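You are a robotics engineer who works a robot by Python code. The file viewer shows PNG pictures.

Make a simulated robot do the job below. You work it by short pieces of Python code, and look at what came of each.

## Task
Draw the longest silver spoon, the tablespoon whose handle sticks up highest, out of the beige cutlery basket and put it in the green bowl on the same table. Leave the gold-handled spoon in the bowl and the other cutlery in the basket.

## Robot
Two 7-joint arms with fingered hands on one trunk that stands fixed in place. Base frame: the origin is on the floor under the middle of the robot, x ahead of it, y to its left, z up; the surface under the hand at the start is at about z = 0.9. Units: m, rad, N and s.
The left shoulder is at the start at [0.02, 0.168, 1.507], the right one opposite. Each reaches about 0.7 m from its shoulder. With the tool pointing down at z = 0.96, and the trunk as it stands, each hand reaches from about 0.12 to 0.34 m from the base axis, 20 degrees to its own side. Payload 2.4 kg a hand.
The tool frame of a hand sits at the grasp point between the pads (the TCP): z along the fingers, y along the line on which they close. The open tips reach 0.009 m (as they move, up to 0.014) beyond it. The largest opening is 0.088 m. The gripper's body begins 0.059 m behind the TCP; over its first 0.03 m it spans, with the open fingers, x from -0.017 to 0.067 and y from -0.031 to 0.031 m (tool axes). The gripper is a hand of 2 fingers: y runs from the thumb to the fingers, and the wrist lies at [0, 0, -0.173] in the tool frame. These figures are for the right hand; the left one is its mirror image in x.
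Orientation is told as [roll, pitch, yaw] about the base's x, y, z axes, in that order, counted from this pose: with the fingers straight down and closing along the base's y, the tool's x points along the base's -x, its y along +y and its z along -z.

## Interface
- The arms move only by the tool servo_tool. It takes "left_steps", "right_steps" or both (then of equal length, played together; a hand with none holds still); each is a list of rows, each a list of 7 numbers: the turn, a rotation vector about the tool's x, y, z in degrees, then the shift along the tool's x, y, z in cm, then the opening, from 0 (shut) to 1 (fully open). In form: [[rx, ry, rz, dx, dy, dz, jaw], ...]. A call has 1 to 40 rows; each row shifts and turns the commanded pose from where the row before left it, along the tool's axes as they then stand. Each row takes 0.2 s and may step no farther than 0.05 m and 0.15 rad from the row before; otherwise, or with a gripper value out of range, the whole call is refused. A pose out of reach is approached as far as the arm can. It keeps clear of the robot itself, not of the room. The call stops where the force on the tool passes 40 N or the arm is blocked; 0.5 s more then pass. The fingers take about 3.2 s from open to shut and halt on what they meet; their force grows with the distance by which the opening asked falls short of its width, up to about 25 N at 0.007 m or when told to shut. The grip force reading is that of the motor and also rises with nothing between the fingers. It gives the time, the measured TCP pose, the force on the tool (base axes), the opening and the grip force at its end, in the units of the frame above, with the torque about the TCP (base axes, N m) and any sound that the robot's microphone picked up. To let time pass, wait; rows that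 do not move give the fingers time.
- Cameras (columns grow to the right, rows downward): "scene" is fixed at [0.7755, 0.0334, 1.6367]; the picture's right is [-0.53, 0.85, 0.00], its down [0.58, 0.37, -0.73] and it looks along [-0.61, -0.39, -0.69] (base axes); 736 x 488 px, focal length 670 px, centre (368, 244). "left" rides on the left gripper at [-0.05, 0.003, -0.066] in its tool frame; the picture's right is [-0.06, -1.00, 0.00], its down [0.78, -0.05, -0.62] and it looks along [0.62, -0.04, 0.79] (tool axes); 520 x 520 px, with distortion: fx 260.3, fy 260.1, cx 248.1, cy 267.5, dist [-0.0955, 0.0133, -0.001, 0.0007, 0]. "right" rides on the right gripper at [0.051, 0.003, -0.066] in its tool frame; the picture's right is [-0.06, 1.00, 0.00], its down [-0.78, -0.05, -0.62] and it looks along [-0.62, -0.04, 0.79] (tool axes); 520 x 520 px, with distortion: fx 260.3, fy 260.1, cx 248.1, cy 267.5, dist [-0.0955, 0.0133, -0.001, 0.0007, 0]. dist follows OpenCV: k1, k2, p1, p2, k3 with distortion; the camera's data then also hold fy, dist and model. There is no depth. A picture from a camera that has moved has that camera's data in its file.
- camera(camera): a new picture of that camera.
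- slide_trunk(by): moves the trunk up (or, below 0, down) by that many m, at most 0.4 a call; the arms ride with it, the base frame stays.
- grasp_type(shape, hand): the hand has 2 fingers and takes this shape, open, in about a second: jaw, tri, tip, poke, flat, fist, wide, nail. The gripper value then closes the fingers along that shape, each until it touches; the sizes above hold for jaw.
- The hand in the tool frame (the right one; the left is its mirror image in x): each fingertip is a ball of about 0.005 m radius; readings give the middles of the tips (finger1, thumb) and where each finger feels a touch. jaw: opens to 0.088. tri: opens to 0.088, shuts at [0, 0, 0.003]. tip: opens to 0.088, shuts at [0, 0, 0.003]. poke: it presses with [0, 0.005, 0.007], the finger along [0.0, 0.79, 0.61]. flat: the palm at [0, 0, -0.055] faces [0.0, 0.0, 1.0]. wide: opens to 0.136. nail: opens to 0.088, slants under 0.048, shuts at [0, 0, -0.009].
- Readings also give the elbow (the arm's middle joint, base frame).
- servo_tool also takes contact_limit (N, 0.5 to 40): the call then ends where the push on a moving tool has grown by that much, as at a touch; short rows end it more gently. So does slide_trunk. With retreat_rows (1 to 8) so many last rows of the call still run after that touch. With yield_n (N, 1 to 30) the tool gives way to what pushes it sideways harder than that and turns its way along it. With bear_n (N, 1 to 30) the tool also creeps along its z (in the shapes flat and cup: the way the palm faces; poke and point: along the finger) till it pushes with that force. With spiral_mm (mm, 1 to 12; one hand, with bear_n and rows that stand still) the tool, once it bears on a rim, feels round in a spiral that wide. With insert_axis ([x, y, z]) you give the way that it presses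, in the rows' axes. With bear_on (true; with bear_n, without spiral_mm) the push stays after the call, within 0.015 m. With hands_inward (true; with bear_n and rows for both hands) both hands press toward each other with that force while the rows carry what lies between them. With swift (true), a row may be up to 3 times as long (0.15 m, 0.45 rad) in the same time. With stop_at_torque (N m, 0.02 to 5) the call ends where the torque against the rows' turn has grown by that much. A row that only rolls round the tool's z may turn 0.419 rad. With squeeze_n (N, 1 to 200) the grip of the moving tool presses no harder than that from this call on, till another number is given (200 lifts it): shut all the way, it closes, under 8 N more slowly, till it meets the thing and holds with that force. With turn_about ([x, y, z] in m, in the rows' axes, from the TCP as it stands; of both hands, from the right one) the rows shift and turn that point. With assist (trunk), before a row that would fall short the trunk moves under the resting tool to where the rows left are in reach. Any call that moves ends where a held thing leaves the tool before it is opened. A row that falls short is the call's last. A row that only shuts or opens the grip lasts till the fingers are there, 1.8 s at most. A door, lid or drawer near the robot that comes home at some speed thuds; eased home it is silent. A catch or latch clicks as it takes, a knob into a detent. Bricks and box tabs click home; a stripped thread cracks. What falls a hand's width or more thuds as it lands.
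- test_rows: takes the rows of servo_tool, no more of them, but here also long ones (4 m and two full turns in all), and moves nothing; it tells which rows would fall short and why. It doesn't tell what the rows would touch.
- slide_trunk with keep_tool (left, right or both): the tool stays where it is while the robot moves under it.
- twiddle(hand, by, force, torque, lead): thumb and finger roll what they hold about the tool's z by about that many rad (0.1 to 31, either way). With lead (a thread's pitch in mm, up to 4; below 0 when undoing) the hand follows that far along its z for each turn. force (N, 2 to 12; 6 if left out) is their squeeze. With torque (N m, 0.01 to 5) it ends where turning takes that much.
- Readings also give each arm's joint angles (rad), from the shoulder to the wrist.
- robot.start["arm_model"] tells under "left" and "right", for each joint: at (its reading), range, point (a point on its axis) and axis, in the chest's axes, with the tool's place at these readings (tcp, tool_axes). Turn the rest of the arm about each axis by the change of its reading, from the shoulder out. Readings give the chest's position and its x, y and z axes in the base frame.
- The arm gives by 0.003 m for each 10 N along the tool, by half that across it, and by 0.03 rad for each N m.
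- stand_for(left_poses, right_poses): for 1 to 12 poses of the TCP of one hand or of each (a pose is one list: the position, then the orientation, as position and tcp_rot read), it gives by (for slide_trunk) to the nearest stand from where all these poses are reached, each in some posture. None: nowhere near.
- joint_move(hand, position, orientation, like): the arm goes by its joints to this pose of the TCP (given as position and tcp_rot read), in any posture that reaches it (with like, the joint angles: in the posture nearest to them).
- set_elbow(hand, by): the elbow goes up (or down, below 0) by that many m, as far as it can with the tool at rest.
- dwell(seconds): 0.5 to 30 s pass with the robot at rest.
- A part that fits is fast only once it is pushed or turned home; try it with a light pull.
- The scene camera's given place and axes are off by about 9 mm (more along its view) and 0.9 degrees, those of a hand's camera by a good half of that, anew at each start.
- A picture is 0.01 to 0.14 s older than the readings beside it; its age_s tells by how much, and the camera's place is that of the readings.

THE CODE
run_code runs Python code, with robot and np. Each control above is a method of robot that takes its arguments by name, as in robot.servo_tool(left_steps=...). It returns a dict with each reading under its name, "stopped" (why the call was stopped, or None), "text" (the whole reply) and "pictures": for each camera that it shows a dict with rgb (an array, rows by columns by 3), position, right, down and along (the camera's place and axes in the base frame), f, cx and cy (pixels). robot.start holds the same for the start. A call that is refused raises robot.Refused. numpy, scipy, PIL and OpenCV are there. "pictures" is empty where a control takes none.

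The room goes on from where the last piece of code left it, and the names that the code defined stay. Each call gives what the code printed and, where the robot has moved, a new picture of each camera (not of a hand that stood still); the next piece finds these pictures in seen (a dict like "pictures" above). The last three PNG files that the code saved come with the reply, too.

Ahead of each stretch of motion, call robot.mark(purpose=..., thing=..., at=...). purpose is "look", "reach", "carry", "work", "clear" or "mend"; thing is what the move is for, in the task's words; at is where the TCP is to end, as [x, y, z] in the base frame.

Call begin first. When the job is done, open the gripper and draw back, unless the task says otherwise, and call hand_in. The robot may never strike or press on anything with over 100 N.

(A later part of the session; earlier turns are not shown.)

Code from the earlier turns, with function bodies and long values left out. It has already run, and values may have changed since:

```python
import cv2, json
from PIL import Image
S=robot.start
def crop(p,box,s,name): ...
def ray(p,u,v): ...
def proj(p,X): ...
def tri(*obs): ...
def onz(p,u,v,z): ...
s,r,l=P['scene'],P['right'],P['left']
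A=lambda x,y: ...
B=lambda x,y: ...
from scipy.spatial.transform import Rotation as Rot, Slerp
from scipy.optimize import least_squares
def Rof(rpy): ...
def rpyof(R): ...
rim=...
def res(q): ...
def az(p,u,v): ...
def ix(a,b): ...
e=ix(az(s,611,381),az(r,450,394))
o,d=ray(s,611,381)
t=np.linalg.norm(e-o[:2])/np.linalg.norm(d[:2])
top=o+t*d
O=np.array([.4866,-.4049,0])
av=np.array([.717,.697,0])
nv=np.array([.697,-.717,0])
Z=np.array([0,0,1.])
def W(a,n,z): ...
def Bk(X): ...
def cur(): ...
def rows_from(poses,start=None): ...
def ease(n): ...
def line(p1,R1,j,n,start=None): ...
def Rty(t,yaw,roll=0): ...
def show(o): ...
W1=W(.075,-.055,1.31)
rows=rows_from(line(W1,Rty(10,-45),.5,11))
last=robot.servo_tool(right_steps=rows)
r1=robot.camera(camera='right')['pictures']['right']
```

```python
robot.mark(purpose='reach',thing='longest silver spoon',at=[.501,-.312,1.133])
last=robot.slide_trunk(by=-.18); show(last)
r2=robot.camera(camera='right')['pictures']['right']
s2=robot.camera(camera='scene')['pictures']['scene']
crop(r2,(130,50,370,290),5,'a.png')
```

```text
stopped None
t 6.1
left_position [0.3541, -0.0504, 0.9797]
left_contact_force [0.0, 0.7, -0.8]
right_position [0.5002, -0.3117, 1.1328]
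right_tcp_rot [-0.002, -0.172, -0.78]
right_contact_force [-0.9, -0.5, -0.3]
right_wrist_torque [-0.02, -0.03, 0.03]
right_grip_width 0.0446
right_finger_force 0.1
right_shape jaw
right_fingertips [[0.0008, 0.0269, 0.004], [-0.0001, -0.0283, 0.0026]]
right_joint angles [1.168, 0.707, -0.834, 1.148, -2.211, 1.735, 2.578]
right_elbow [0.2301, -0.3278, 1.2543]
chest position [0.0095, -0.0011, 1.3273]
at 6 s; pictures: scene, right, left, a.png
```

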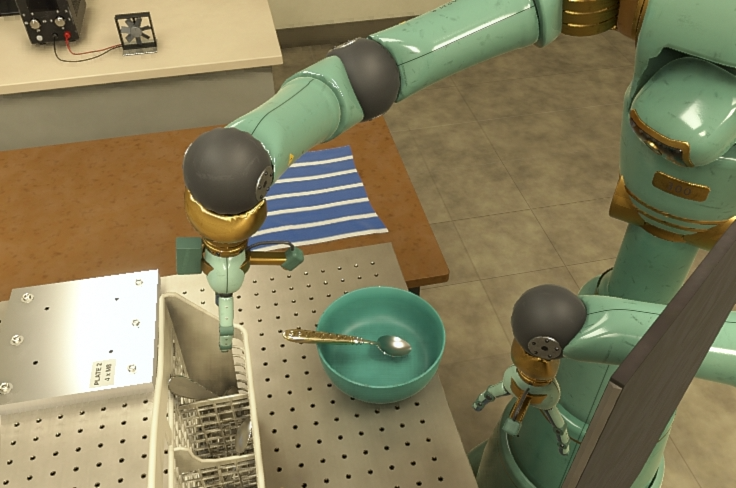

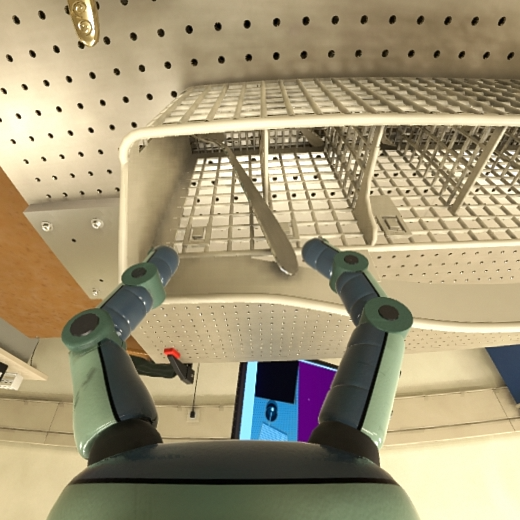

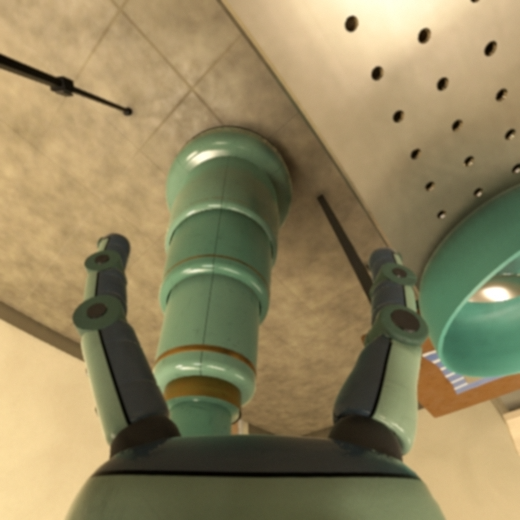

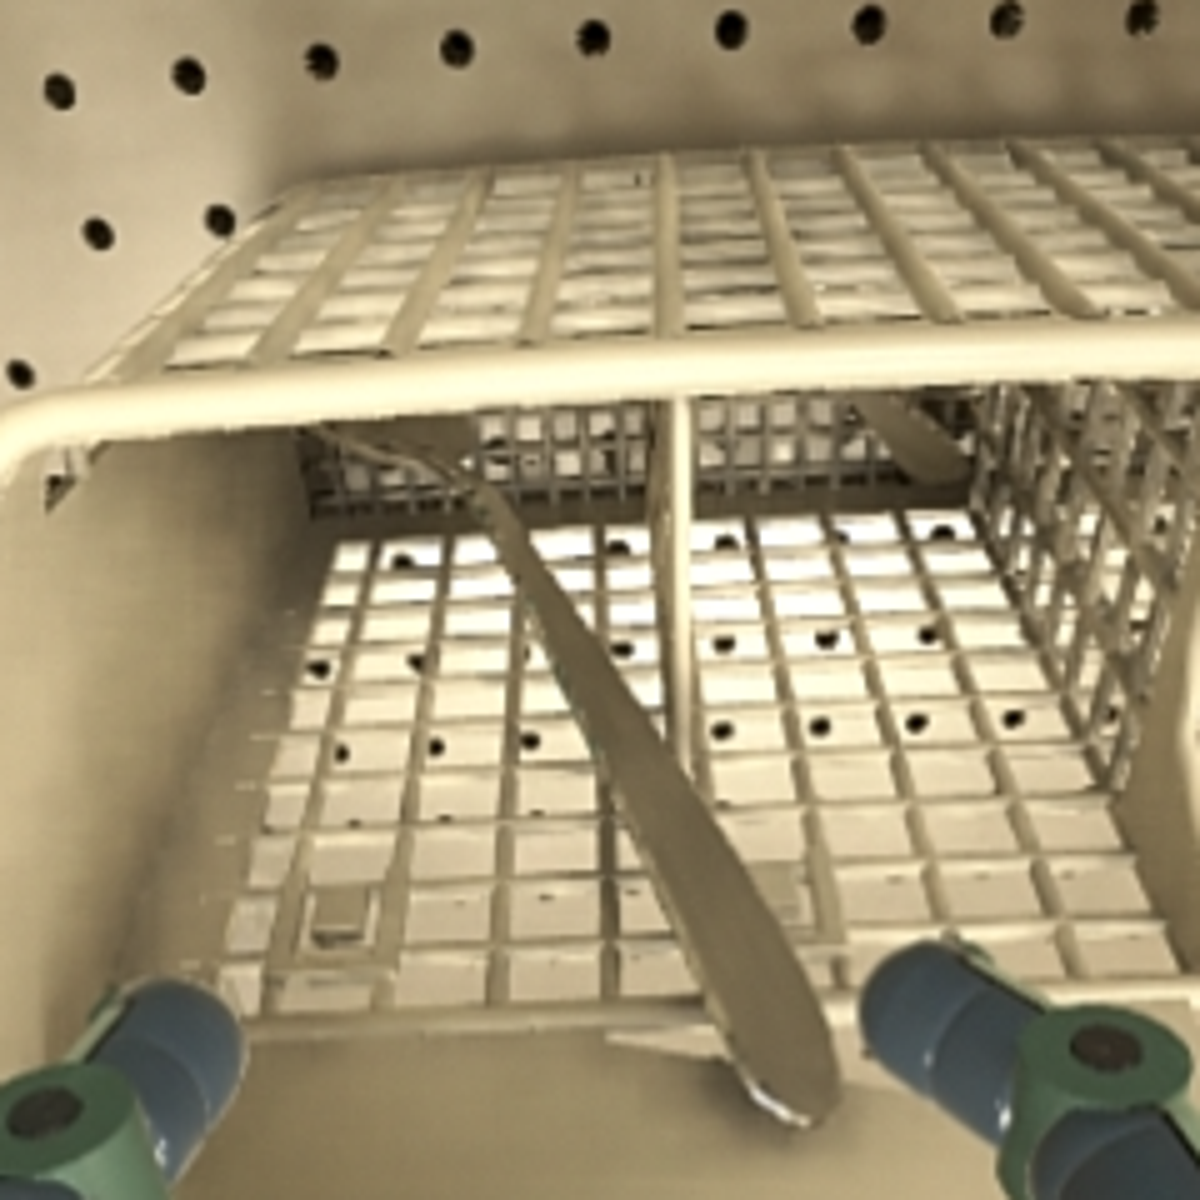

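```python
from scipy import ndimage as ni
def holes(p):
    g=p['rgb'].astype(float).mean(2); bg=ni.median_filter(g,15)
    m=(g<0.55*bg)&(bg>90); lab,n=ni.label(m); out=[]
    for i,sl in enumerate(ni.find_objects(lab)):
        mm=lab[sl]==i+1; h,w=mm.shape
        if 4<=mm.sum()<=70 and max(h,w)<=10 and max(h,w)<=2*min(h,w) and mm.mean()>.55:
            wt=(bg-g)[sl]*mm; cy,cx=ni.center_of_mass(wt); out.append((cx+sl[1].start,cy+sl[0].start))
    return np.array(out)
H={}
import matplotlib; matplotlib.use('Agg')
```

```text
Traceback (most recent call last):
  File "code8", line 12, in <module>
    import matplotlib; matplotlib.use('Agg')
    ^^^^^^^^^^^^^^^^^
ModuleNotFoundError: No module named 'matplotlib'
at 6 s; pictures: none, as the robot has not moved
```

```python
H={};views={'r':r,'r1':r1,'r2':r2,'s':s}
img=np.full((1200,1200,3),255,np.uint8)
for (k,p),c in zip(views.items(),[(255,0,0),(0,160,0),(0,0,255),(0,0,0)]):
    h=holes(p); X=np.array([Bk(onz(p,*q,.9)) for q in h])
    ok=(X[:,0]>-.19)&(X[:,0]<.35)&(X[:,1]>-.29)&(X[:,1]<.2)
    # drop those seen through the basket
    for i,q in enumerate(h):
        for z in np.linspace(.9,1.13,12):
            b=Bk(onz(p,*q,z))
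            if -.01<b[0]<.5 and -.08<b[1]<.015 and (z<1.05 or b[1]>-.04): ok[i]=False
        if np.linalg.norm(onz(p,*q,.95)[:2]-[.308,-.249])<.09: ok[i]=False
    H[k]=(h[ok],X[ok]); print(k,ok.sum())
    for x in X[ok]: cv2.circle(img,(int((x[0]+.22)*2000),int((x[1]+.32)*2000)),3,c,-1)
Image.fromarray(img).save('a.png')
```

```text
r 115
r1 95
r2 58
s 90
at 6 s; pictures: a.png
```

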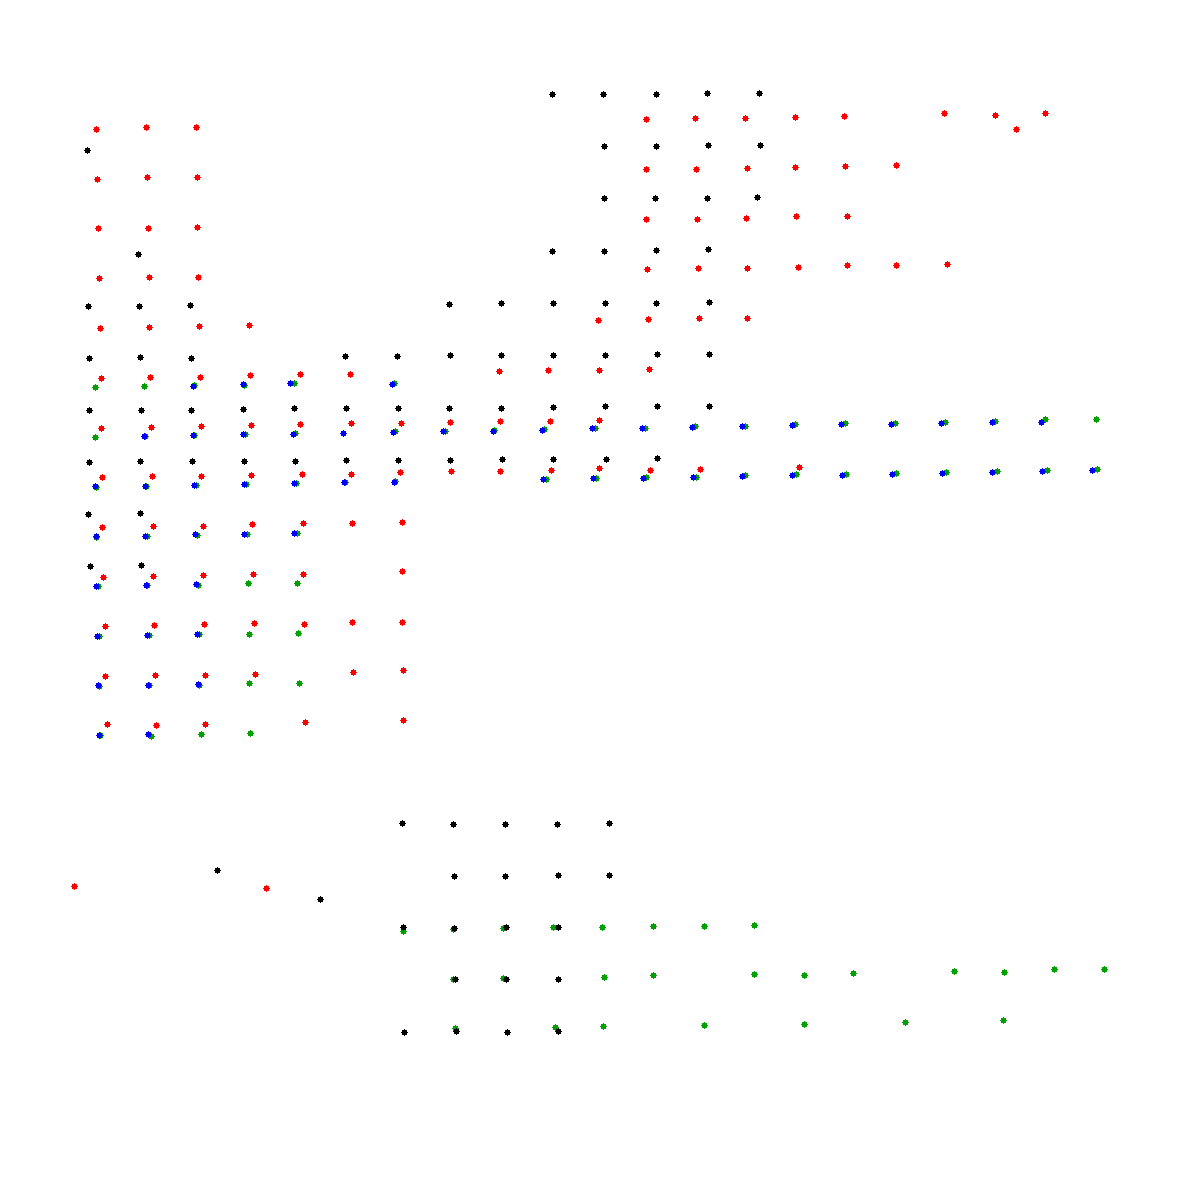

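```python
G={'r':((102,477),(49.8,-.75),(.85,49.6)),'r1':((96,487),(50,-.85),(.8,49.7)),'r2':((96,487),(49.8,-.85),(.8,49.7)),'s':((89,462),(51.7,-.3),(.3,51.9))}
obs={}
for k,(h,X) in H.items():
    px=np.c_[(X[:,0]+.22)*2000,(X[:,1]+.32)*2000]; o_,di,dj=map(np.array,G[k])
    ij=np.linalg.solve(np.c_[di,dj],(px-o_).T).T; ok=(np.abs(ij-ij.round()).max(1)<.15)&~((px[:,1]>800)&(px[:,0]<380))
    obs[k]=(h[ok],ij[ok].round()); print(k,ok.sum())
def corr(p,c):
    C=np.c_[p['right'],p['down'],p['along']]; U,_,Vt=np.linalg.svd(C); C=U@Vt; C2=C@Rot.from_rotvec(c[3:]).as_matrix()
    q=dict(p); q['position']=p['position']+C@c[:3]; q['right'],q['down'],q['along']=C2.T; return q
def projs(p,X):
    c=(np.atleast_2d(X)-p['position'])@np.c_[p['right'],p['down'],p['along']]
    K=np.array([[p['f'],0,p['cx']],[0,p.get('fy',p['f']),p['cy']],[0,0,1]])
    return cv2.projectPoints(c,np.zeros(3),np.zeros(3),K,p.get('dist',np.zeros(5)))[0][:,0]
def resid(x,pr=False):
    out=[]
    for k,(h,ij) in obs.items():
        p=corr(views[k],x[6:12] if k=='s' else x[:6]); th=x[15]
        X=x[12:15]+x[16]*(ij[:,:1]*[np.cos(th),np.sin(th),0]+ij[:,1:]*[np.sin(th),-np.cos(th),0])
        e=(projs(p,X)-h); out.append(e.ravel()/.5)
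        if pr: print(k,e.std(0))
    out+=[x[:3]/.003,x[3:6]/.006,x[6:9]/.008,x[9:12]/.012,[(x[16]-.025)/.0002]]
    return np.concatenate(out)
x0=np.r_[np.zeros(12),W(96/2000-.22,487/2000-.32,.9),np.radians(45),.025]
sol=least_squares(resid,x0,loss='soft_l1',x_scale=.001); xx=sol.x; resid(xx,True); print(xx.round(4))
cr,cs=xx[:6],xx[6:12]
p,R=cur()
for c in (np.zeros(6),cr): print(projs(corr(r2,c),p+np.array(last['right_fingertips'])@R.T))
def over(p,pts,box,sc,name,cols=None):
    im=np.array(Image.fromarray(p['rgb']).crop(box).resize(((box[2]-box[0])*sc,(box[3]-box[1])*sc),Image.BICUBIC))
    for i,u in enumerate(projs(p,np.array(pts))):
        cv2.circle(im,(int((u[0]+.5-box[0])*sc),int((u[1]+.5-box[1])*sc)),2,(255,0,0) if cols is None else cols[i],-1)
    if name: Image.fromarray(im).save(name)
    return im
tips=p+np.array(last['right_fingertips'])@R.T
def ring(pc,X,rad):
    d=X-pc['position'];d/=np.linalg.norm(d);e=np.cross(d,Z);e/=np.linalg.norm(e);f=np.cross(d,e)
    return [X+rad*(e*np.cos(t)+f*np.sin(t)) for t in np.linspace(0,6.28,24)]
pc=corr(r2,cr); over(pc,ring(pc,tips[0],.0052)+ring(pc,tips[1],.0052),(130,200,370,300),5,'a.png')
pc=corr(s2,cs); over(pc,ring(pc,tips[0],.0052)+ring(pc,tips[1],.0052),(150,280,270,420),8,'b.png')
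```

```text
r 112
r1 95
r2 58
s 88
r [0.13347999 0.14605076]
r1 [0.1576479  0.19134159]
r2 [0.39806301 0.24219276]
s [0.11947018 0.16961863]
[ 1.700e-03 -6.000e-04 -9.900e-03 -2.000e-03 -5.000e-03 -3.000e-03
 -1.700e-03  5.900e-03  3.030e-02  6.000e-03 -9.400e-03 -3.300e-03
  3.036e-01 -4.660e-01  9.052e-01  7.867e-01  2.510e-02]
[[332.29493753 249.07678233]
 [166.68551919 262.0424262 ]]
[[320.58236902 252.30021223]
 [171.8786801  263.48992218]]
at 6 s; pictures: a.png, b.png
```

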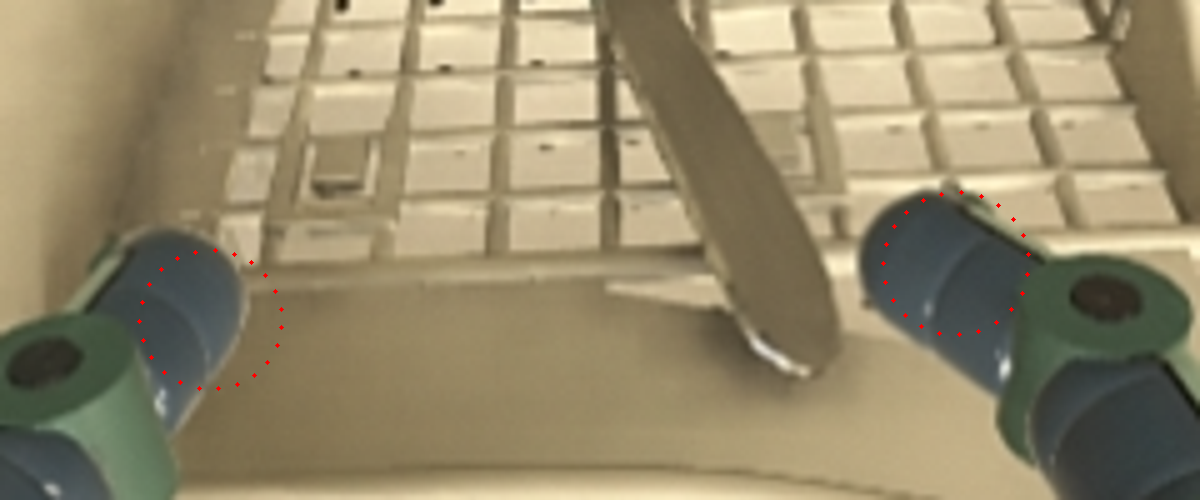

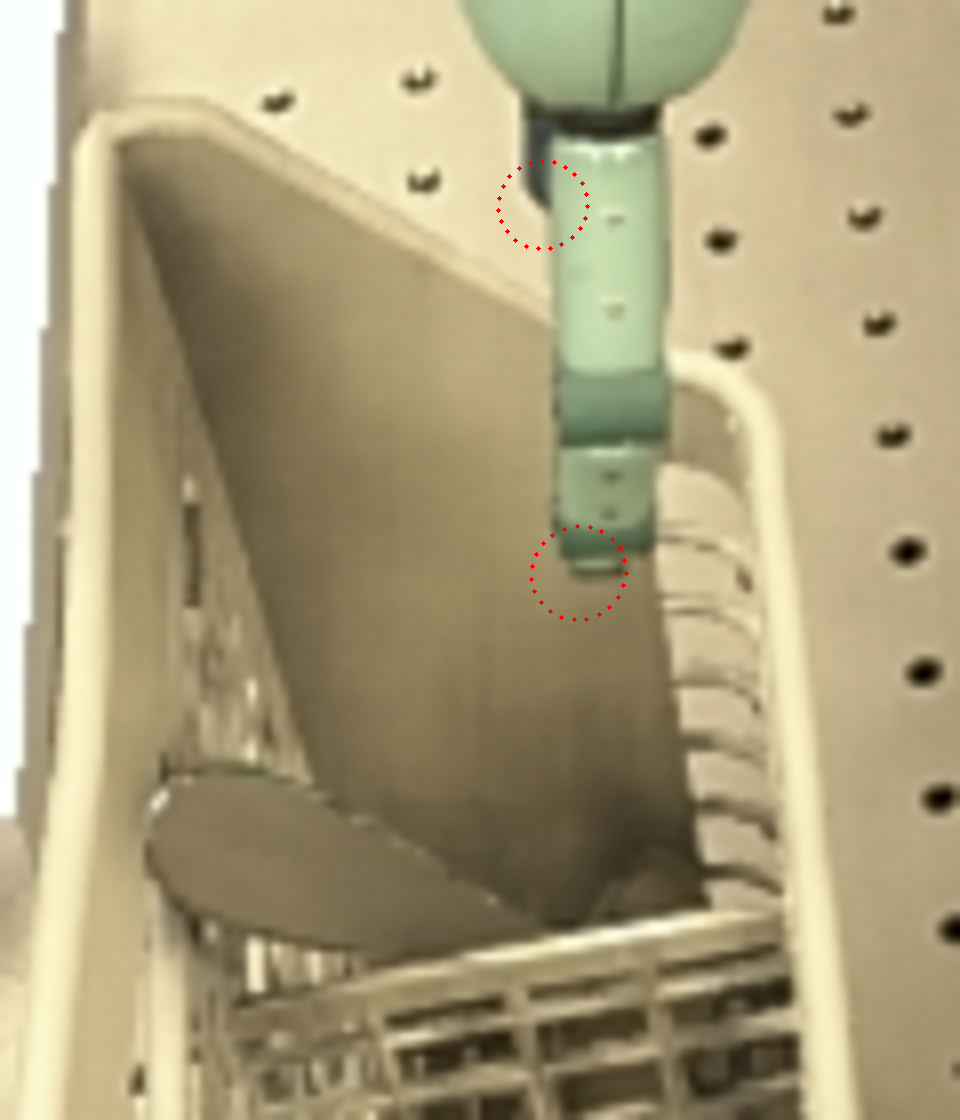

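```python
p2,R2=cur()
tipsN=p2+np.array([[0,.0271,.0033],[0,-.0281,.0033]])@R2.T
def resid2(x,pr=False):
    out=[]
    for i,(k,(h,ij)) in enumerate(obs.items()):
        p=corr(views[k],x[6:12] if k=='s' else x[:6]+x[17+6*i:23+6*i]); th=x[15]
        X=x[12:15]+x[16]*(ij[:,:1]*[np.cos(th),np.sin(th),0]+ij[:,1:]*[np.sin(th),-np.cos(th),0])
        e=(projs(p,X)-h); out.append(e.ravel()/.5)
        if pr: print(k,e.std(0))
    e=(projs(corr(r2,x[:6]),tipsN)-[[315.9,252.1],[163.9,259.5]]).ravel()
    if pr: print(e)
    out+=[e/1.5,x[:3]/[.003,.003,.008],x[3:6]/.006,x[6:9]/[.008,.008,.02],x[9:12]/.012,[(x[16]-.025)/.0001],x[17:]/np.tile([.0006]*3+[.002]*3,3)]
    return np.concatenate(out)
sol=least_squares(resid2,np.r_[xx,np.zeros(18)],x_scale=.001); x2=sol.x; resid2(x2,True); np.set_printoptions(suppress=True); print(x2.round(4))
cr,cs=x2[:6],x2[6:12]
V={k:corr(views[k],cs if k=='s' else cr+x2[17+6*i:23+6*i]) for i,k in enumerate(obs)}
def cr_(p,box,sc): return np.array(Image.fromarray(p['rgb']).crop(box).resize(((box[2]-box[0])*sc,(box[3]-box[1])*sc),Image.LANCZOS))
Image.fromarray(np.hstack([cr_(r,(215,270,255,350),12),cr_(r1,(200,72,285,152),12)])).save('a.png')
Image.fromarray(cr_(s,(160,360,230,410),14)).save('b.png')
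Image.fromarray(cr_(r2,(185,125,315,285),7)).save('c.png')
```

```text
r [0.12236512 0.12645521]
r1 [0.14834838 0.15748232]
r2 [0.20662672 0.23797467]
s [0.11932781 0.1695534 ]
[ 0.10871707 -0.30611216  1.33482422  0.36710417]
[ 0.0042  0.0003 -0.0082 -0.003  -0.0068  0.0029 -0.0049  0.0095  0.026
  0.006  -0.0052  0.001   0.306  -0.4643  0.9037  0.7807  0.0251 -0.0004
  0.0002  0.0004 -0.0012 -0.0008 -0.0002 -0.0001 -0.0002 -0.0004  0.0001
 -0.0014  0.      0.     -0.     -0.0003  0.0008  0.0008  0.0006]
at 6 s; pictures: a.png, b.png, c.png
```

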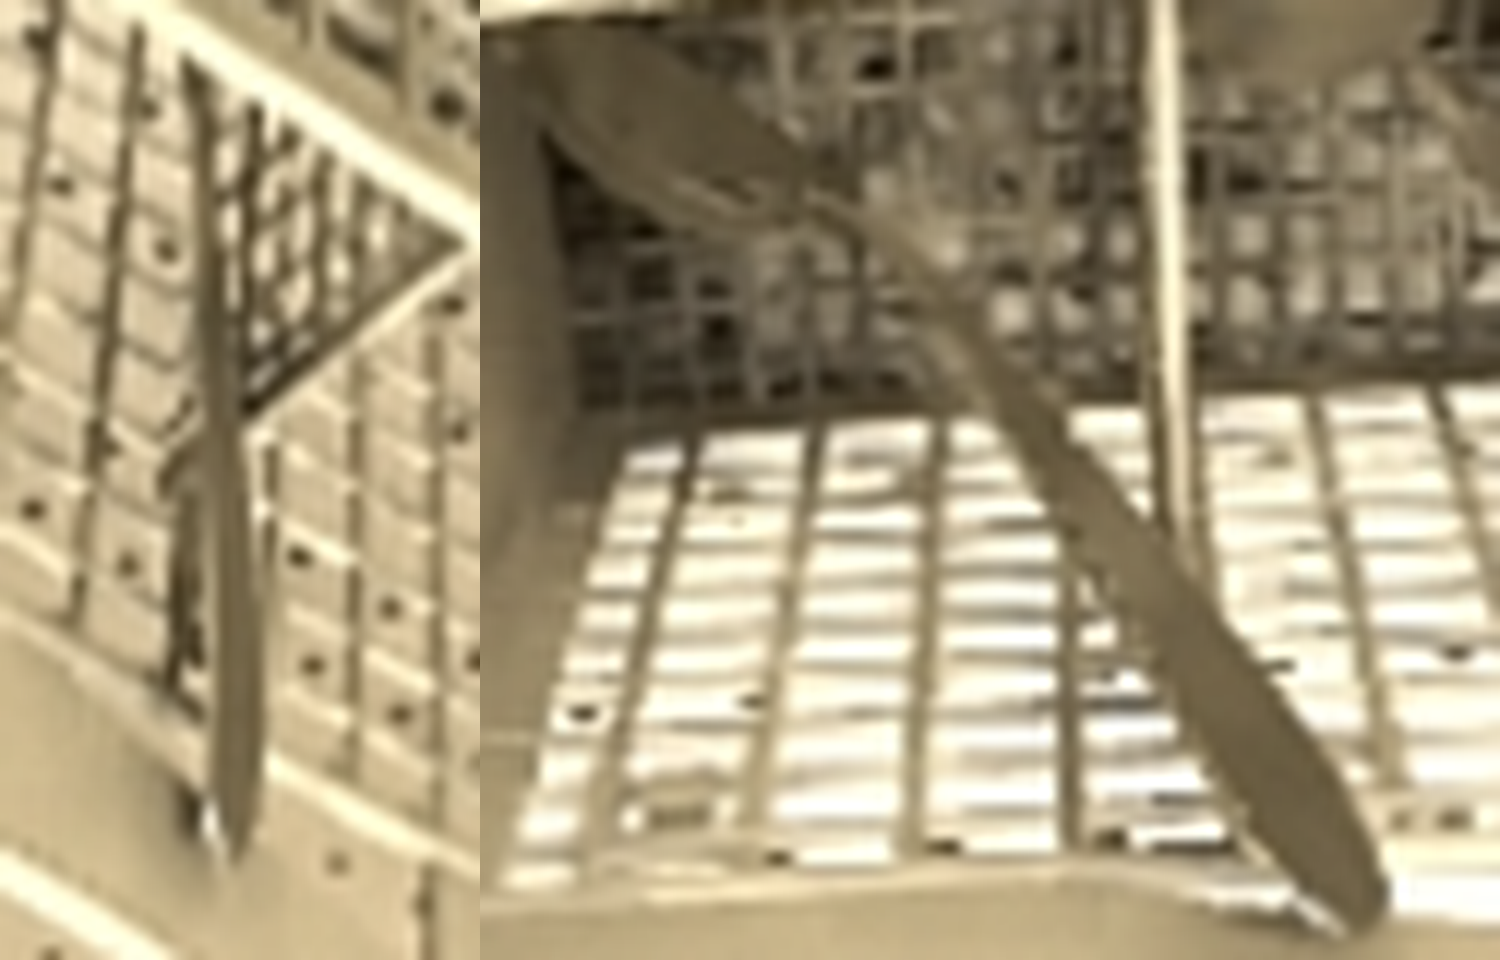

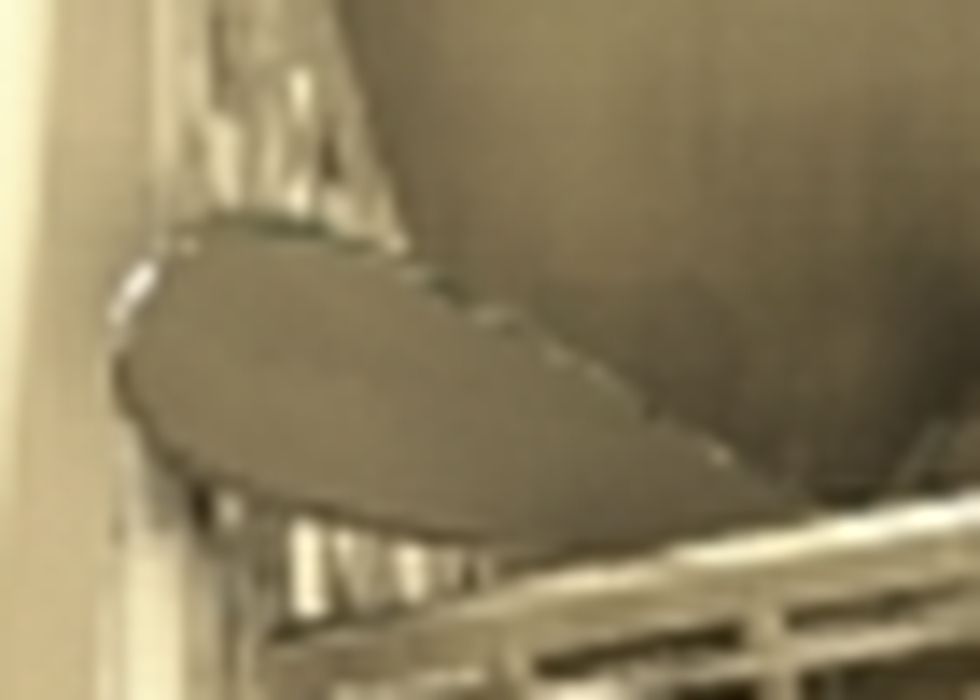

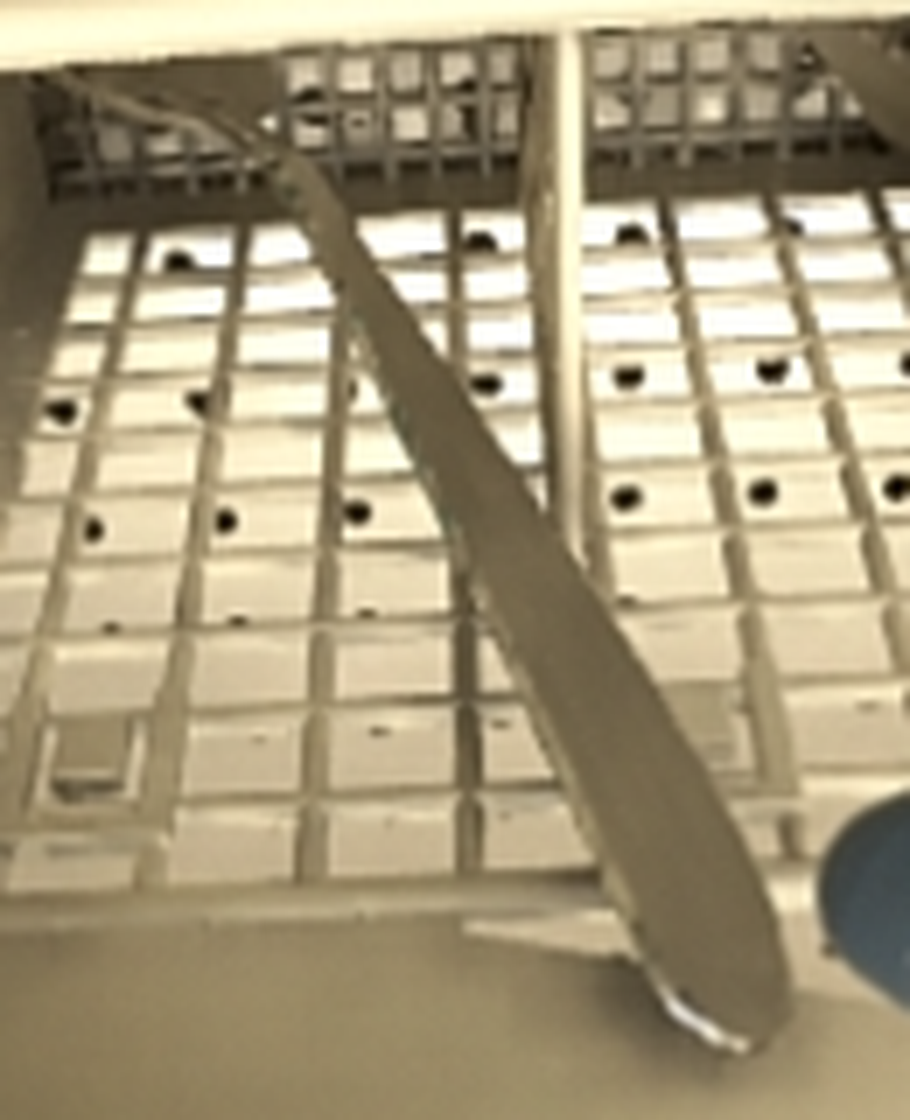

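```python
def pts(k,box,sc,L,off=0): return [(k,box[0]+(x-off)/sc-.5,box[1]+y/sc-.5) for x,y in L]
E=pts('s',(160,360),14,[(122,350),(150,285),(215,238),(300,242),(400,275),(500,325),(600,385),(720,462),(135,420),(185,465),(300,505),(400,528),(500,542)])
E+=pts('r2',(185,125),7,[(370,340),(415,430),(465,530),(520,660),(575,780),(620,880),(665,975),(710,1025),(752,1045),(790,990),(775,900),(725,780),(665,690),(600,590),(540,500),(460,385),(390,285)])
E+=pts('r1',(200,72),12,[(1045,500),(1100,590),(1170,700),(1240,810),(1300,890),(1360,930),(1388,890),(1355,810),(1290,715),(1225,620),(1150,520),(1075,430)],480)
E+=pts('r',(215,270),12,[(228,250),(250,480),(262,620),(265,720),(258,820),(238,865),(215,520),(218,650),(220,760)])
RY=[ray(V[k],u,v) for k,u,v in E]
Bm=np.c_[av,nv,Z]
u0=Bm@np.array([.42,.28,.86]);u0/=np.linalg.norm(u0);m0=Bm@np.array([.555,-.832,0]);m0-=u0*(m0@u0);m0/=np.linalg.norm(m0);F0=np.c_[u0,np.cross(m0,u0),m0]
from scipy.interpolate import PchipInterpolator as PC
kn=np.array([0,.004,.015,.03,.06,.13])
def outline(x):
    F=F0@Rot.from_rotvec(x[3:6]).as_matrix(); ss=np.linspace(0,np.sqrt(.13),120); hw=PC(np.sqrt(kn),np.r_[0,x[6:11]])(ss); ss=ss**2
    c=x[:3]-ss[:,None]*F[:,0]+(x[11]*ss*(ss-.05))[:,None]*F[:,2]
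    return np.vstack([(c+hw[:,None]*F[:,1])[::-1],(c-hw[:,None]*F[:,1])[1:]]),F,c,ss
def rs(x):
    Ol=outline(x)[0]; pj={k:projs(V[k],Ol) for k in V}; out=[]
    for k,u,v in E:
        a_=pj[k][:-1];d=pj[k][1:]-a_;q=np.array([u,v])-a_;t=np.clip((q*d).sum(1)/(d*d).sum(1),0,1);e=q-t[:,None]*d;i=np.argmin((e*e).sum(1))
        out.append(np.linalg.norm(e[i])*np.sign(d[i,0]*q[i,1]-d[i,1]*q[i,0]))
    return np.array(out)
t0=tri((V['s'],168.2,384.5),(V['r2'],291.9,273.8),(V['r1'],272.8,149),(V['r'],234.3,341.6));print(t0,Bk(t0[0]))
so=least_squares(rs,np.r_[t0[0],0,0,0,.006,.01,.01,.008,.003,0],x_scale=np.r_[[.001]*3,[.02]*3,[.001]*5,.3]);print(so.x.round(4),so.fun.std())
Ol,F,cl,ss=outline(so.x); tip=so.x[:3]
print('tip',Bk(tip),'axis',Bm.T@F[:,0],'width',Bm.T@F[:,1],'normal',Bm.T@F[:,2])
for d in (.015,.025,.035,.045,.06,.09,.125): print(d,Bk(cl[np.argmin(abs(ss-d))]))
print('max n',max(Bk(q)[1] for q in Ol))
T=lambda *o:(lambda X:(Bk(X[0]),X[1]))(tri(*[(V[k],u,v) for k,u,v in o]))
a5=lambda x,y:('s',120+x/5-.5,270+y/5-.5); b5=lambda x,y:('r',160+x/5-.5,200+y/5-.5); c7=lambda x,y:('r1',170+x/7-.5,10+y/7-.5); d5=lambda x,y:('r2',130+x/5-.5,50+y/5-.5)
print('high corner',T(a5(215,135),b5(80,605),c7(80,1075)))
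print('div1 low',T(a5(645,625),b5(480,448),c7(607,412),d5(680,400)))
print('div2 high',T(a5(262,895),b5(497,718),c7(1050,900),('r2',374,244)))
print('gold tip',T(('s',282.5,333.5),('r',220,210),('r1',156,26.5),('r2',91,45)))
# wall top and low rim: intersect rays of r2 with the plane of the scene's line
def lineplane(k,a,b):
    o,d1=ray(V[k],*a);_,d2=ray(V[k],*b);return o,np.cross(d1,d2)
def hit(pl,k,u,v):
    o,d=ray(V[k],u,v);return Bk(o+d*((pl[0]-o)@pl[1])/(d@pl[1]))
pl=lineplane('s',a5(205,400)[1:],a5(175,750)[1:])
for q in [(200,299),(250,298),(290,301),(330,311)]: print('wall top',hit(pl,'r2',*q))
pl=lineplane('s',a5(630,350)[1:],a5(700,1000)[1:])
for q in [(160,130),(260,123),(380,119)]: print('low rim',hit(pl,'r2',*q))
print('head tip',Bk(onz(V['r1'],204,75,.91)))
```

```text
(array([ 0.5601, -0.3323,  1.0914]), [0.0007, 0.0012, 0.0, 0.0007]) [ 0.1033 -0.0008  1.0914]
[ 0.5595 -0.3317  1.0926  0.1398  0.1005 -0.0281  0.0057  0.0084  0.0081
  0.0065 -0.0135 -0.8695] 0.6712459559147647
tip [ 0.1033 -0.0017  1.0926] axis [0.34723406 0.35402801 0.86837065] width [ 0.80125345  0.3690198  -0.47089056] normal [ 0.48715441 -0.85929422  0.15554579]
0.015 [ 0.0984 -0.0073  1.08  ]
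0.025 [ 0.0949 -0.011   1.0712]
0.035 [ 0.0912 -0.0146  1.0621]
0.045 [ 0.0877 -0.0178  1.0536]
0.06 [ 0.0821 -0.0226  1.0403]
0.09 [ 0.0705 -0.0309  1.014 ]
0.125 [ 0.0556 -0.0391  0.9822]
max n -0.0008
high corner (array([0.0029, 0.0032, 1.1043]), [0.0003, 0.0002, 0.0004])
div1 low (array([ 0.0891, -0.0676,  1.0347]), [0.0018, 0.0006, 0.0006, 0.0014])
div2 high (array([ 0.1589, -0.0013,  1.0693]), [0.0012, 0.0012, 0.0008, 0.0018])
gold tip (array([-0.0244, -0.1119,  0.9817]), [0.0011, 0.0012, 0.0014, 0.0009])
wall top [0.046  0.002  1.1065]
wall top [0.0758 0.0036 1.1058]
wall top [0.0994 0.004  1.1087]
wall top [0.121  0.0027 1.1174]
low rim [ 0.0279 -0.0717  1.0398]
low rim [ 0.0854 -0.0724  1.0416]
low rim [ 0.1528 -0.0731  1.0421]
head tip [ 0.0131 -0.0435  0.91  ]
at 6 s; pictures: none, as the robot has not moved
```

```python
lb=np.r_[[-9]*6,[.002]*5,-2];ub=np.r_[[9]*6,[.015]*5,2]
best=None
for tw in (-.6,-.3,0,.3,.6):
    so=least_squares(rs,np.r_[t0[0],tw,.05,0,.006,.01,.01,.008,.003,0],bounds=(lb,ub),x_scale=np.r_[[.001]*3,[.02]*3,[.001]*5,.3])
    F=outline(so.x)[1];print(tw,so.x.round(4),so.fun.std().round(2),(Bm.T@F[:,0]).round(2),(Bm.T@F[:,2]).round(2))
    if best is None or so.cost<best.cost: best=so
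so=best; Ol,F,cl,ss=outline(so.x); tip=so.x[:3]; print(so.fun.round(1))
Image.fromarray(np.hstack([over(V['r'],Ol,(215,270,255,350),12,None),over(V['r1'],Ol,(200,72,285,152),12,None)])).save('a.png')
over(V['s'],Ol,(160,360,230,410),14,'b.png');over(V['r2'],Ol,(185,125,315,285),7,'c.png');
```

```text
-0.6 [ 0.5592 -0.3317  1.0929  0.1333  0.0957 -0.0412  0.0058  0.0084  0.0084
  0.0059  0.002  -1.0542] 0.42 [0.34 0.34 0.88] [ 0.49 -0.86  0.15]
-0.3 [ 0.5592 -0.3317  1.0929  0.1333  0.0957 -0.0412  0.0058  0.0084  0.0084
  0.0059  0.002  -1.0542] 0.42 [0.34 0.34 0.88] [ 0.49 -0.86  0.15]
0 [ 0.5592 -0.3317  1.0929  0.1333  0.0957 -0.0412  0.0058  0.0084  0.0084
  0.0059  0.002  -1.0556] 0.42 [0.34 0.34 0.88] [ 0.49 -0.86  0.15]
0.3 [ 0.5592 -0.3317  1.0929  0.1333  0.0957 -0.0412  0.0058  0.0084  0.0084
  0.0059  0.002  -1.0542] 0.42 [0.34 0.34 0.88] [ 0.49 -0.86  0.15]
0.6 [ 0.5592 -0.3317  1.0929  0.1333  0.0957 -0.0412  0.0058  0.0084  0.0084
  0.0059  0.002  -1.0542] 0.42 [0.34 0.34 0.88] [ 0.49 -0.86  0.15]
[-0.2  0.2 -0.   0.  -0.1 -0.2 -0.3  0.3 -0.4  0.2  0.3  0.4  0.1  0.4
  0.   0.1  0.2  0.5  0.4 -0.5 -0.1  0.2  0.5 -0.5 -1.5 -0.2 -0.1 -0.
  0.1 -0.3 -1.1 -0.9 -0.2  0.4  0.  -0.4  0.1  0.3  0.9  0.6  0.3  0.2
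 -0.2  0.2  0.1  0.   0.1  0.2 -0.   0.2  0.4]
at 6 s; pictures: a.png, b.png, c.png
```

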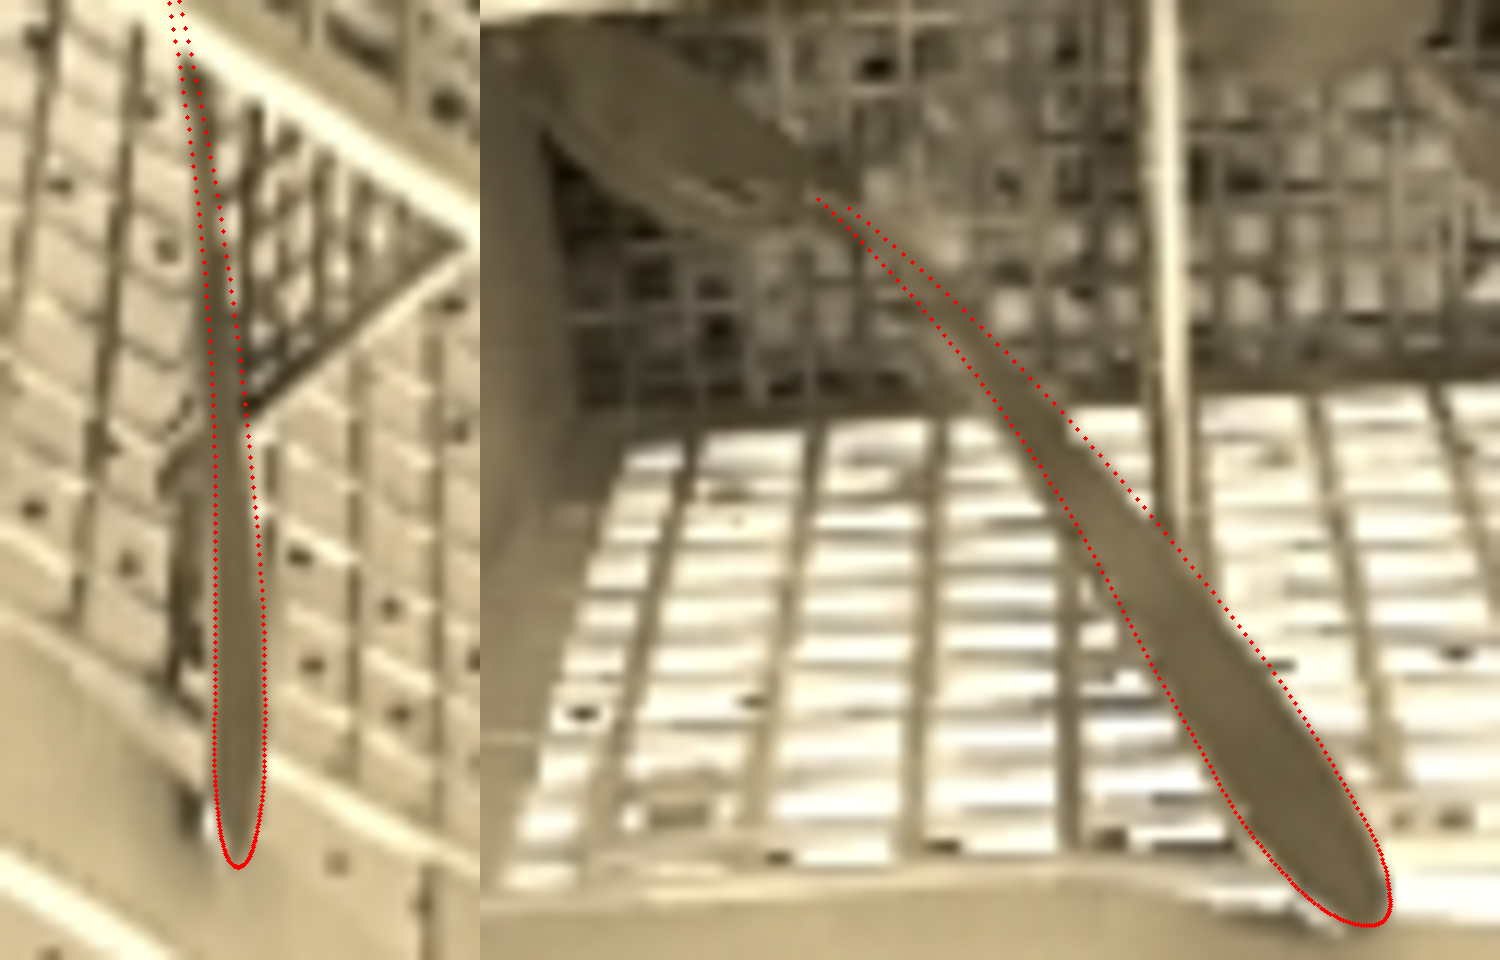

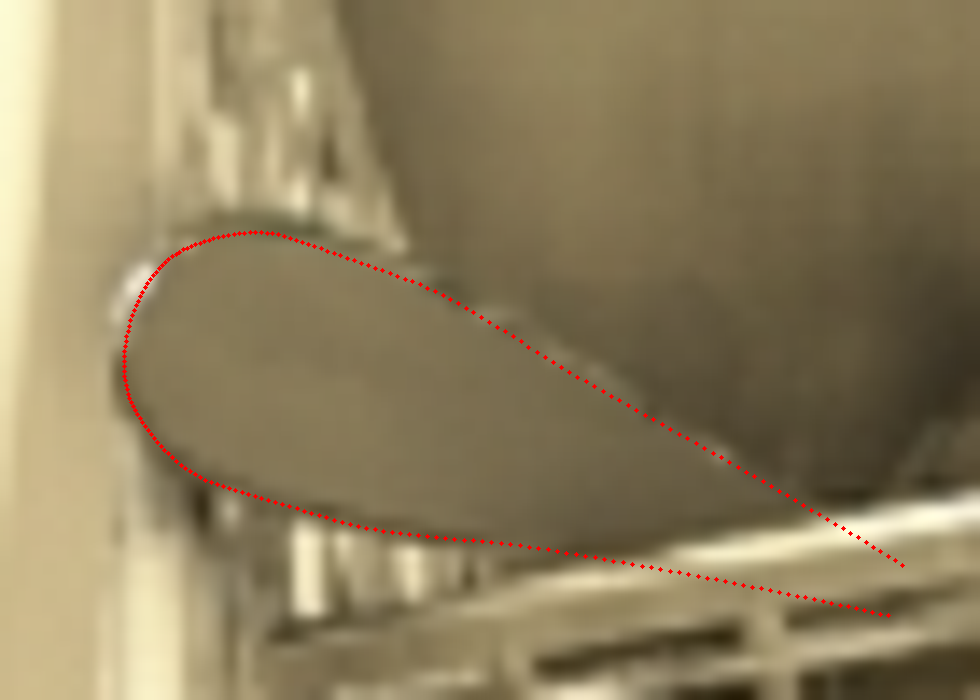

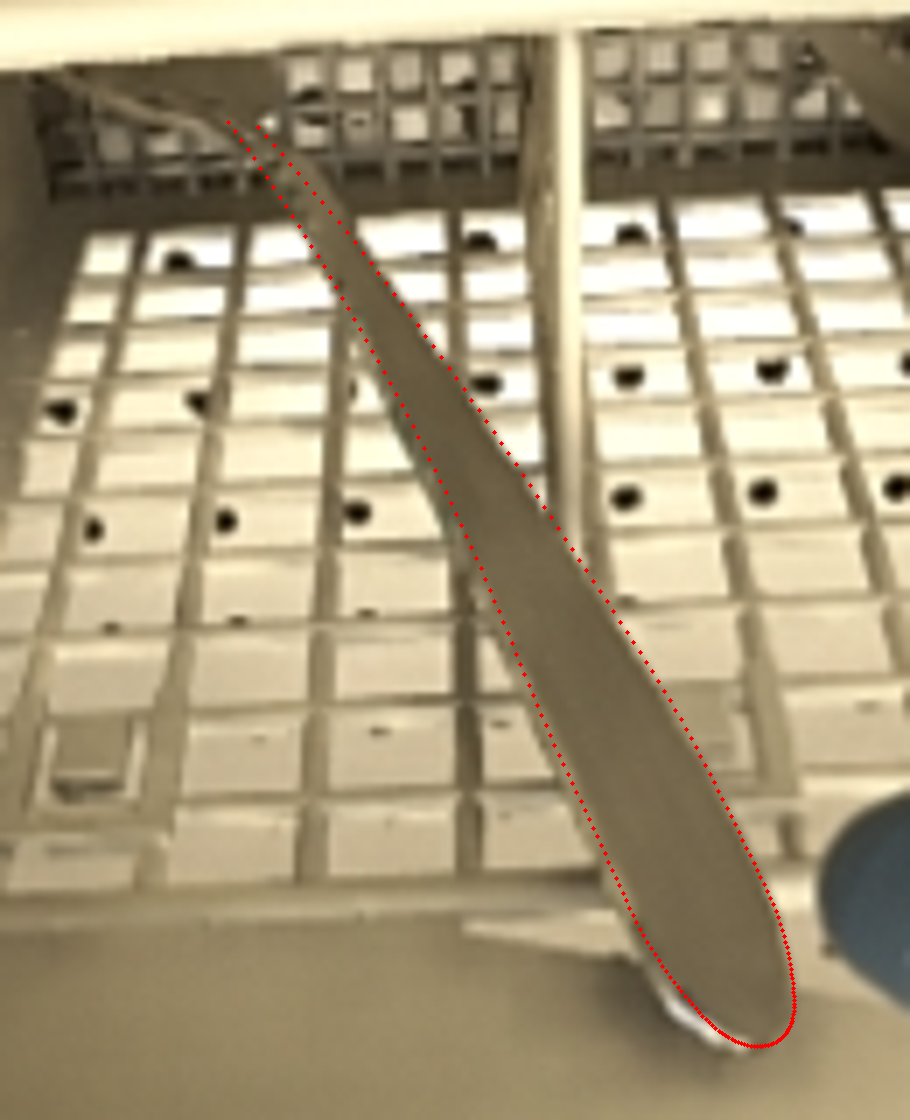

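```python
def toolpt(pc,u,v,x,pose):
    o,d=ray(pc,u,v);p,R=pose;o=R.T@(o-p);d=R.T@d;return (o+d*(x-o[0])/d[0]).round(4)
for q in [(351,260),(367,263),(388,314),(412,318),(139,272),(122,277),(86,325),(62,332)]: print(q,toolpt(V['r2'],*q,.0065,(p2,R2)))
rim2=[(V['s'] if o[0] is s else V['r'],o[1],o[2]) for o in rim if o[0] is not l]
def circ(L,q0):
    f=lambda q:[np.linalg.norm((lambda o,d:o+d*(q[2]-o[2])/d[2])(*ray(*o))[:2]-q[:2])-q[3] for o in L]
    o=least_squares(f,q0);return o.x,o.fun.std()
bowl,e=circ(rim2,[.3,-.25,.96,.08]);print('rim',bowl,e)
bot=[(V['r'],200+x/6-.5,60+y/6-.5) for x,y in [(450,205),(600,255),(685,420),(640,590),(420,710),(235,570),(210,440),(290,270)]]+[(V['s'],270+x/5-.5,270+y/5-.5) for x,y in [(390,300),(460,255),(560,238),(670,265),(750,335),(783,430)]]
print('bottom',circ(bot,[.3,-.25,.92,.06]))
g1=tri((V['s'],270+707/5-.5,270+395/5-.5),(V['r'],200+550/6-.5,60+302/6-.5));g2=tri((V['s'],270+540/5-.5,270+368/5-.5),(V['r'],200+438/6-.5,60+465/6-.5));print('gold head tip, neck',g1,g2,W(-.0244,-.1119,.9817))
for q,z in [((204,75),.91),((217,83),.935),((218,75),.93),((216,90),.945),((231,90),.965)]: print('head',Bk(onz(V['r1'],*q,z)))
print('floor corners',Bk(onz(V['r1'],208,106,.91)),Bk(onz(V['r2'],192,153,.91)),Bk(onz(V['r2'],190,86,.905)))
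def hc(d): return cl[np.argmin(abs(ss-d))]-.0015*F[:,2]
u_,w_,m_=[v/np.linalg.norm(v) for v in F.T]
def grasp(phi,beta):
    phi,beta=np.radians([phi,beta]);y=np.cos(phi)*m_+np.sin(phi)*w_;e=np.cos(phi)*w_-np.sin(phi)*m_;z=-np.cos(beta)*u_+np.sin(beta)*e
    return np.c_[np.cross(y,z),y,z]
Rg=grasp(35,60);print(Bm.T@Rg,np.degrees(rpyof(Rg)),np.degrees(Rot.from_matrix(R2.T@Rg).magnitude()),Bk(hc(.042)))
print(robot.test_rows(right_steps=[[0,0,0,0,0,0,.5]])['text'],p2+np.array(last['right_fingertips'])@R2.T)
```

```text
(351, 260) [ 0.0065  0.0345 -0.0108]
(367, 263) [ 0.0065  0.0388 -0.0127]
(388, 314) [ 0.0065  0.0369 -0.0327]
(412, 318) [ 0.0065  0.0421 -0.0344]
(139, 272) [ 0.0065 -0.0311 -0.0113]
(122, 277) [ 0.0065 -0.036  -0.0134]
(86, 325) [ 0.0065 -0.0386 -0.0323]
(62, 332) [ 0.0065 -0.0444 -0.0345]
rim [ 0.31119238 -0.25252657  0.96032723  0.07939934] 0.0006536605223225713
bottom (array([ 0.30927656, -0.25429797,  0.91694459,  0.05939964]), np.float64(0.0008291910932000264))
gold head tip, neck (array([ 0.2733, -0.2281,  0.9046]), [0.0001, 0.0001]) (array([ 0.3054, -0.2589,  0.9292]), [0.0012, 0.0012]) [ 0.3911109 -0.3416745  0.9817   ]
head [ 0.0131 -0.0435  0.91  ]
head [ 0.034  -0.0363  0.935 ]
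head [ 0.0361 -0.0455  0.93  ]
head [ 0.0325 -0.0294  0.945 ]
head [ 0.0553 -0.0325  0.965 ]
floor corners [0.0128 0.0007 0.91  ] [ 0.0133 -0.0003  0.91  ] [ 0.023  -0.0655  0.905 ]
[[-0.48255354  0.86171198  0.15650098]
 [-0.69948443 -0.48672525  0.52318072]
 [-0.52705783 -0.1430073  -0.83771055]] [ -9.68769307 -31.8068788  -11.20971186] 38.05229658253267 [ 0.0881 -0.0155  1.0556]
every row is in reach
right fingertips at the last pose, as now bent (base frame): [[0.52, -0.293, 1.128], [0.481, -0.332, 1.129]] [[ 0.51904546 -0.29251578  1.1286691 ]
 [ 0.48067309 -0.33219794  1.13031125]]
at 6 s; pictures: scene
```

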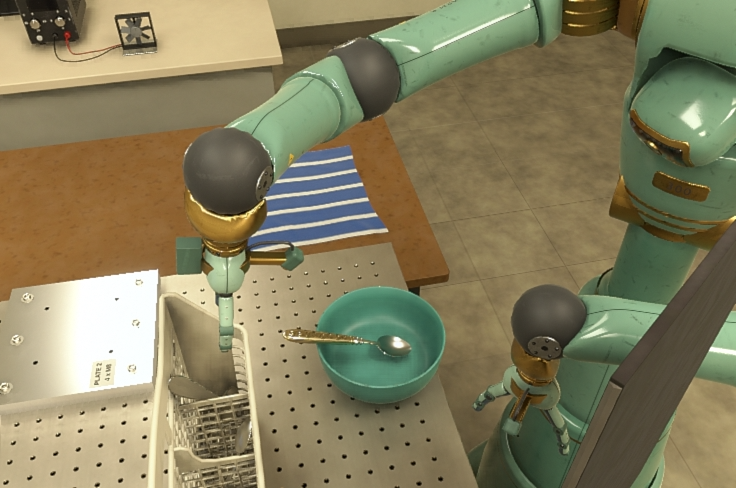

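```python
def ortho(R): U,_,Vt=np.linalg.svd(R); return U@Vt
Rg=ortho(grasp(35,60)); Gp=hc(.042); Pg=Gp-.003*Rg[:,2]+.0005*Rg[:,1]; Pp=Pg-.028*Rg[:,2]
def Rplace(head,psi,inc=12,beta=60):
    head,psi,inc,beta=np.radians([head,psi,inc,beta]);h=np.array([np.cos(head),np.sin(head),0]);rt=np.cross(h,Z)
    d=h*np.cos(inc)-Z*np.sin(inc);up=h*np.sin(inc)+Z*np.cos(inc)
    z=np.cos(beta)*d+np.sin(beta)*(-np.cos(psi)*up+np.sin(psi)*rt);y=np.sin(psi)*up+np.cos(psi)*rt
    return np.c_[np.cross(y,z),y,z]
bc=np.array([.311,-.2525,0])
for head,psi in [(0,50),(20,60),(45,60),(45,80),(70,60),(70,80)]:
    h=np.array([np.cos(np.radians(head)),np.sin(np.radians(head)),0]);Rp=Rplace(head,psi);Pl=bc-.112*h+.972*Z
    ps=[(Pp,Rg,.22),(Pg,Rg,.22),(Pg+.17*Z+.01*av,Rg,.22),(Pl+.08*Z,Rp,.22),(Pl,Rp,.22)]
    print(head,psi,np.degrees(Rot.from_matrix(Rg.T@Rp).magnitude()).round(),robot.test_rows(right_steps=rows_from(ps))['text'])
```

```text
0 50 141.0 right hand would fall short: row 4, 5 (row 4: joint 5, 7 at its end (1 is at the shoulder); short by 0.257 m and 1.606 rad; another posture of the arm reaches the last pose; with assist the robot looks for a place from which the rows are in reach)
right fingertips at the last pose, as now bent (base frame): [[0.206, -0.271, 0.987], [0.197, -0.235, 0.946]]
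20 60 121.0 right hand would fall short: row 4, 5 (row 4: joint 5, 7 at its end (1 is at the shoulder); short by 0.214 m and 1.169 rad; another posture of the arm reaches the last pose; with assist the robot looks for a place from which the rows are in reach)
right fingertips at the last pose, as now bent (base frame): [[0.219, -0.303, 0.99], [0.2, -0.28, 0.944]]
45 60 103.0 every row is in reach
right fingertips at the last pose, as now bent (base frame): [[0.249, -0.338, 0.99], [0.222, -0.325, 0.944]]
45 80 99.0 every row is in reach
right fingertips at the last pose, as now bent (base frame): [[0.244, -0.331, 0.994], [0.228, -0.332, 0.942]]
70 60 89.0 every row is in reach
right fingertips at the last pose, as now bent (base frame): [[0.291, -0.357, 0.99], [0.262, -0.357, 0.944]]
70 80 89.0 every row is in reach
right fingertips at the last pose, as now bent (base frame): [[0.284, -0.353, 0.995], [0.27, -0.36, 0.942]]
at 6 s; pictures: scene
```

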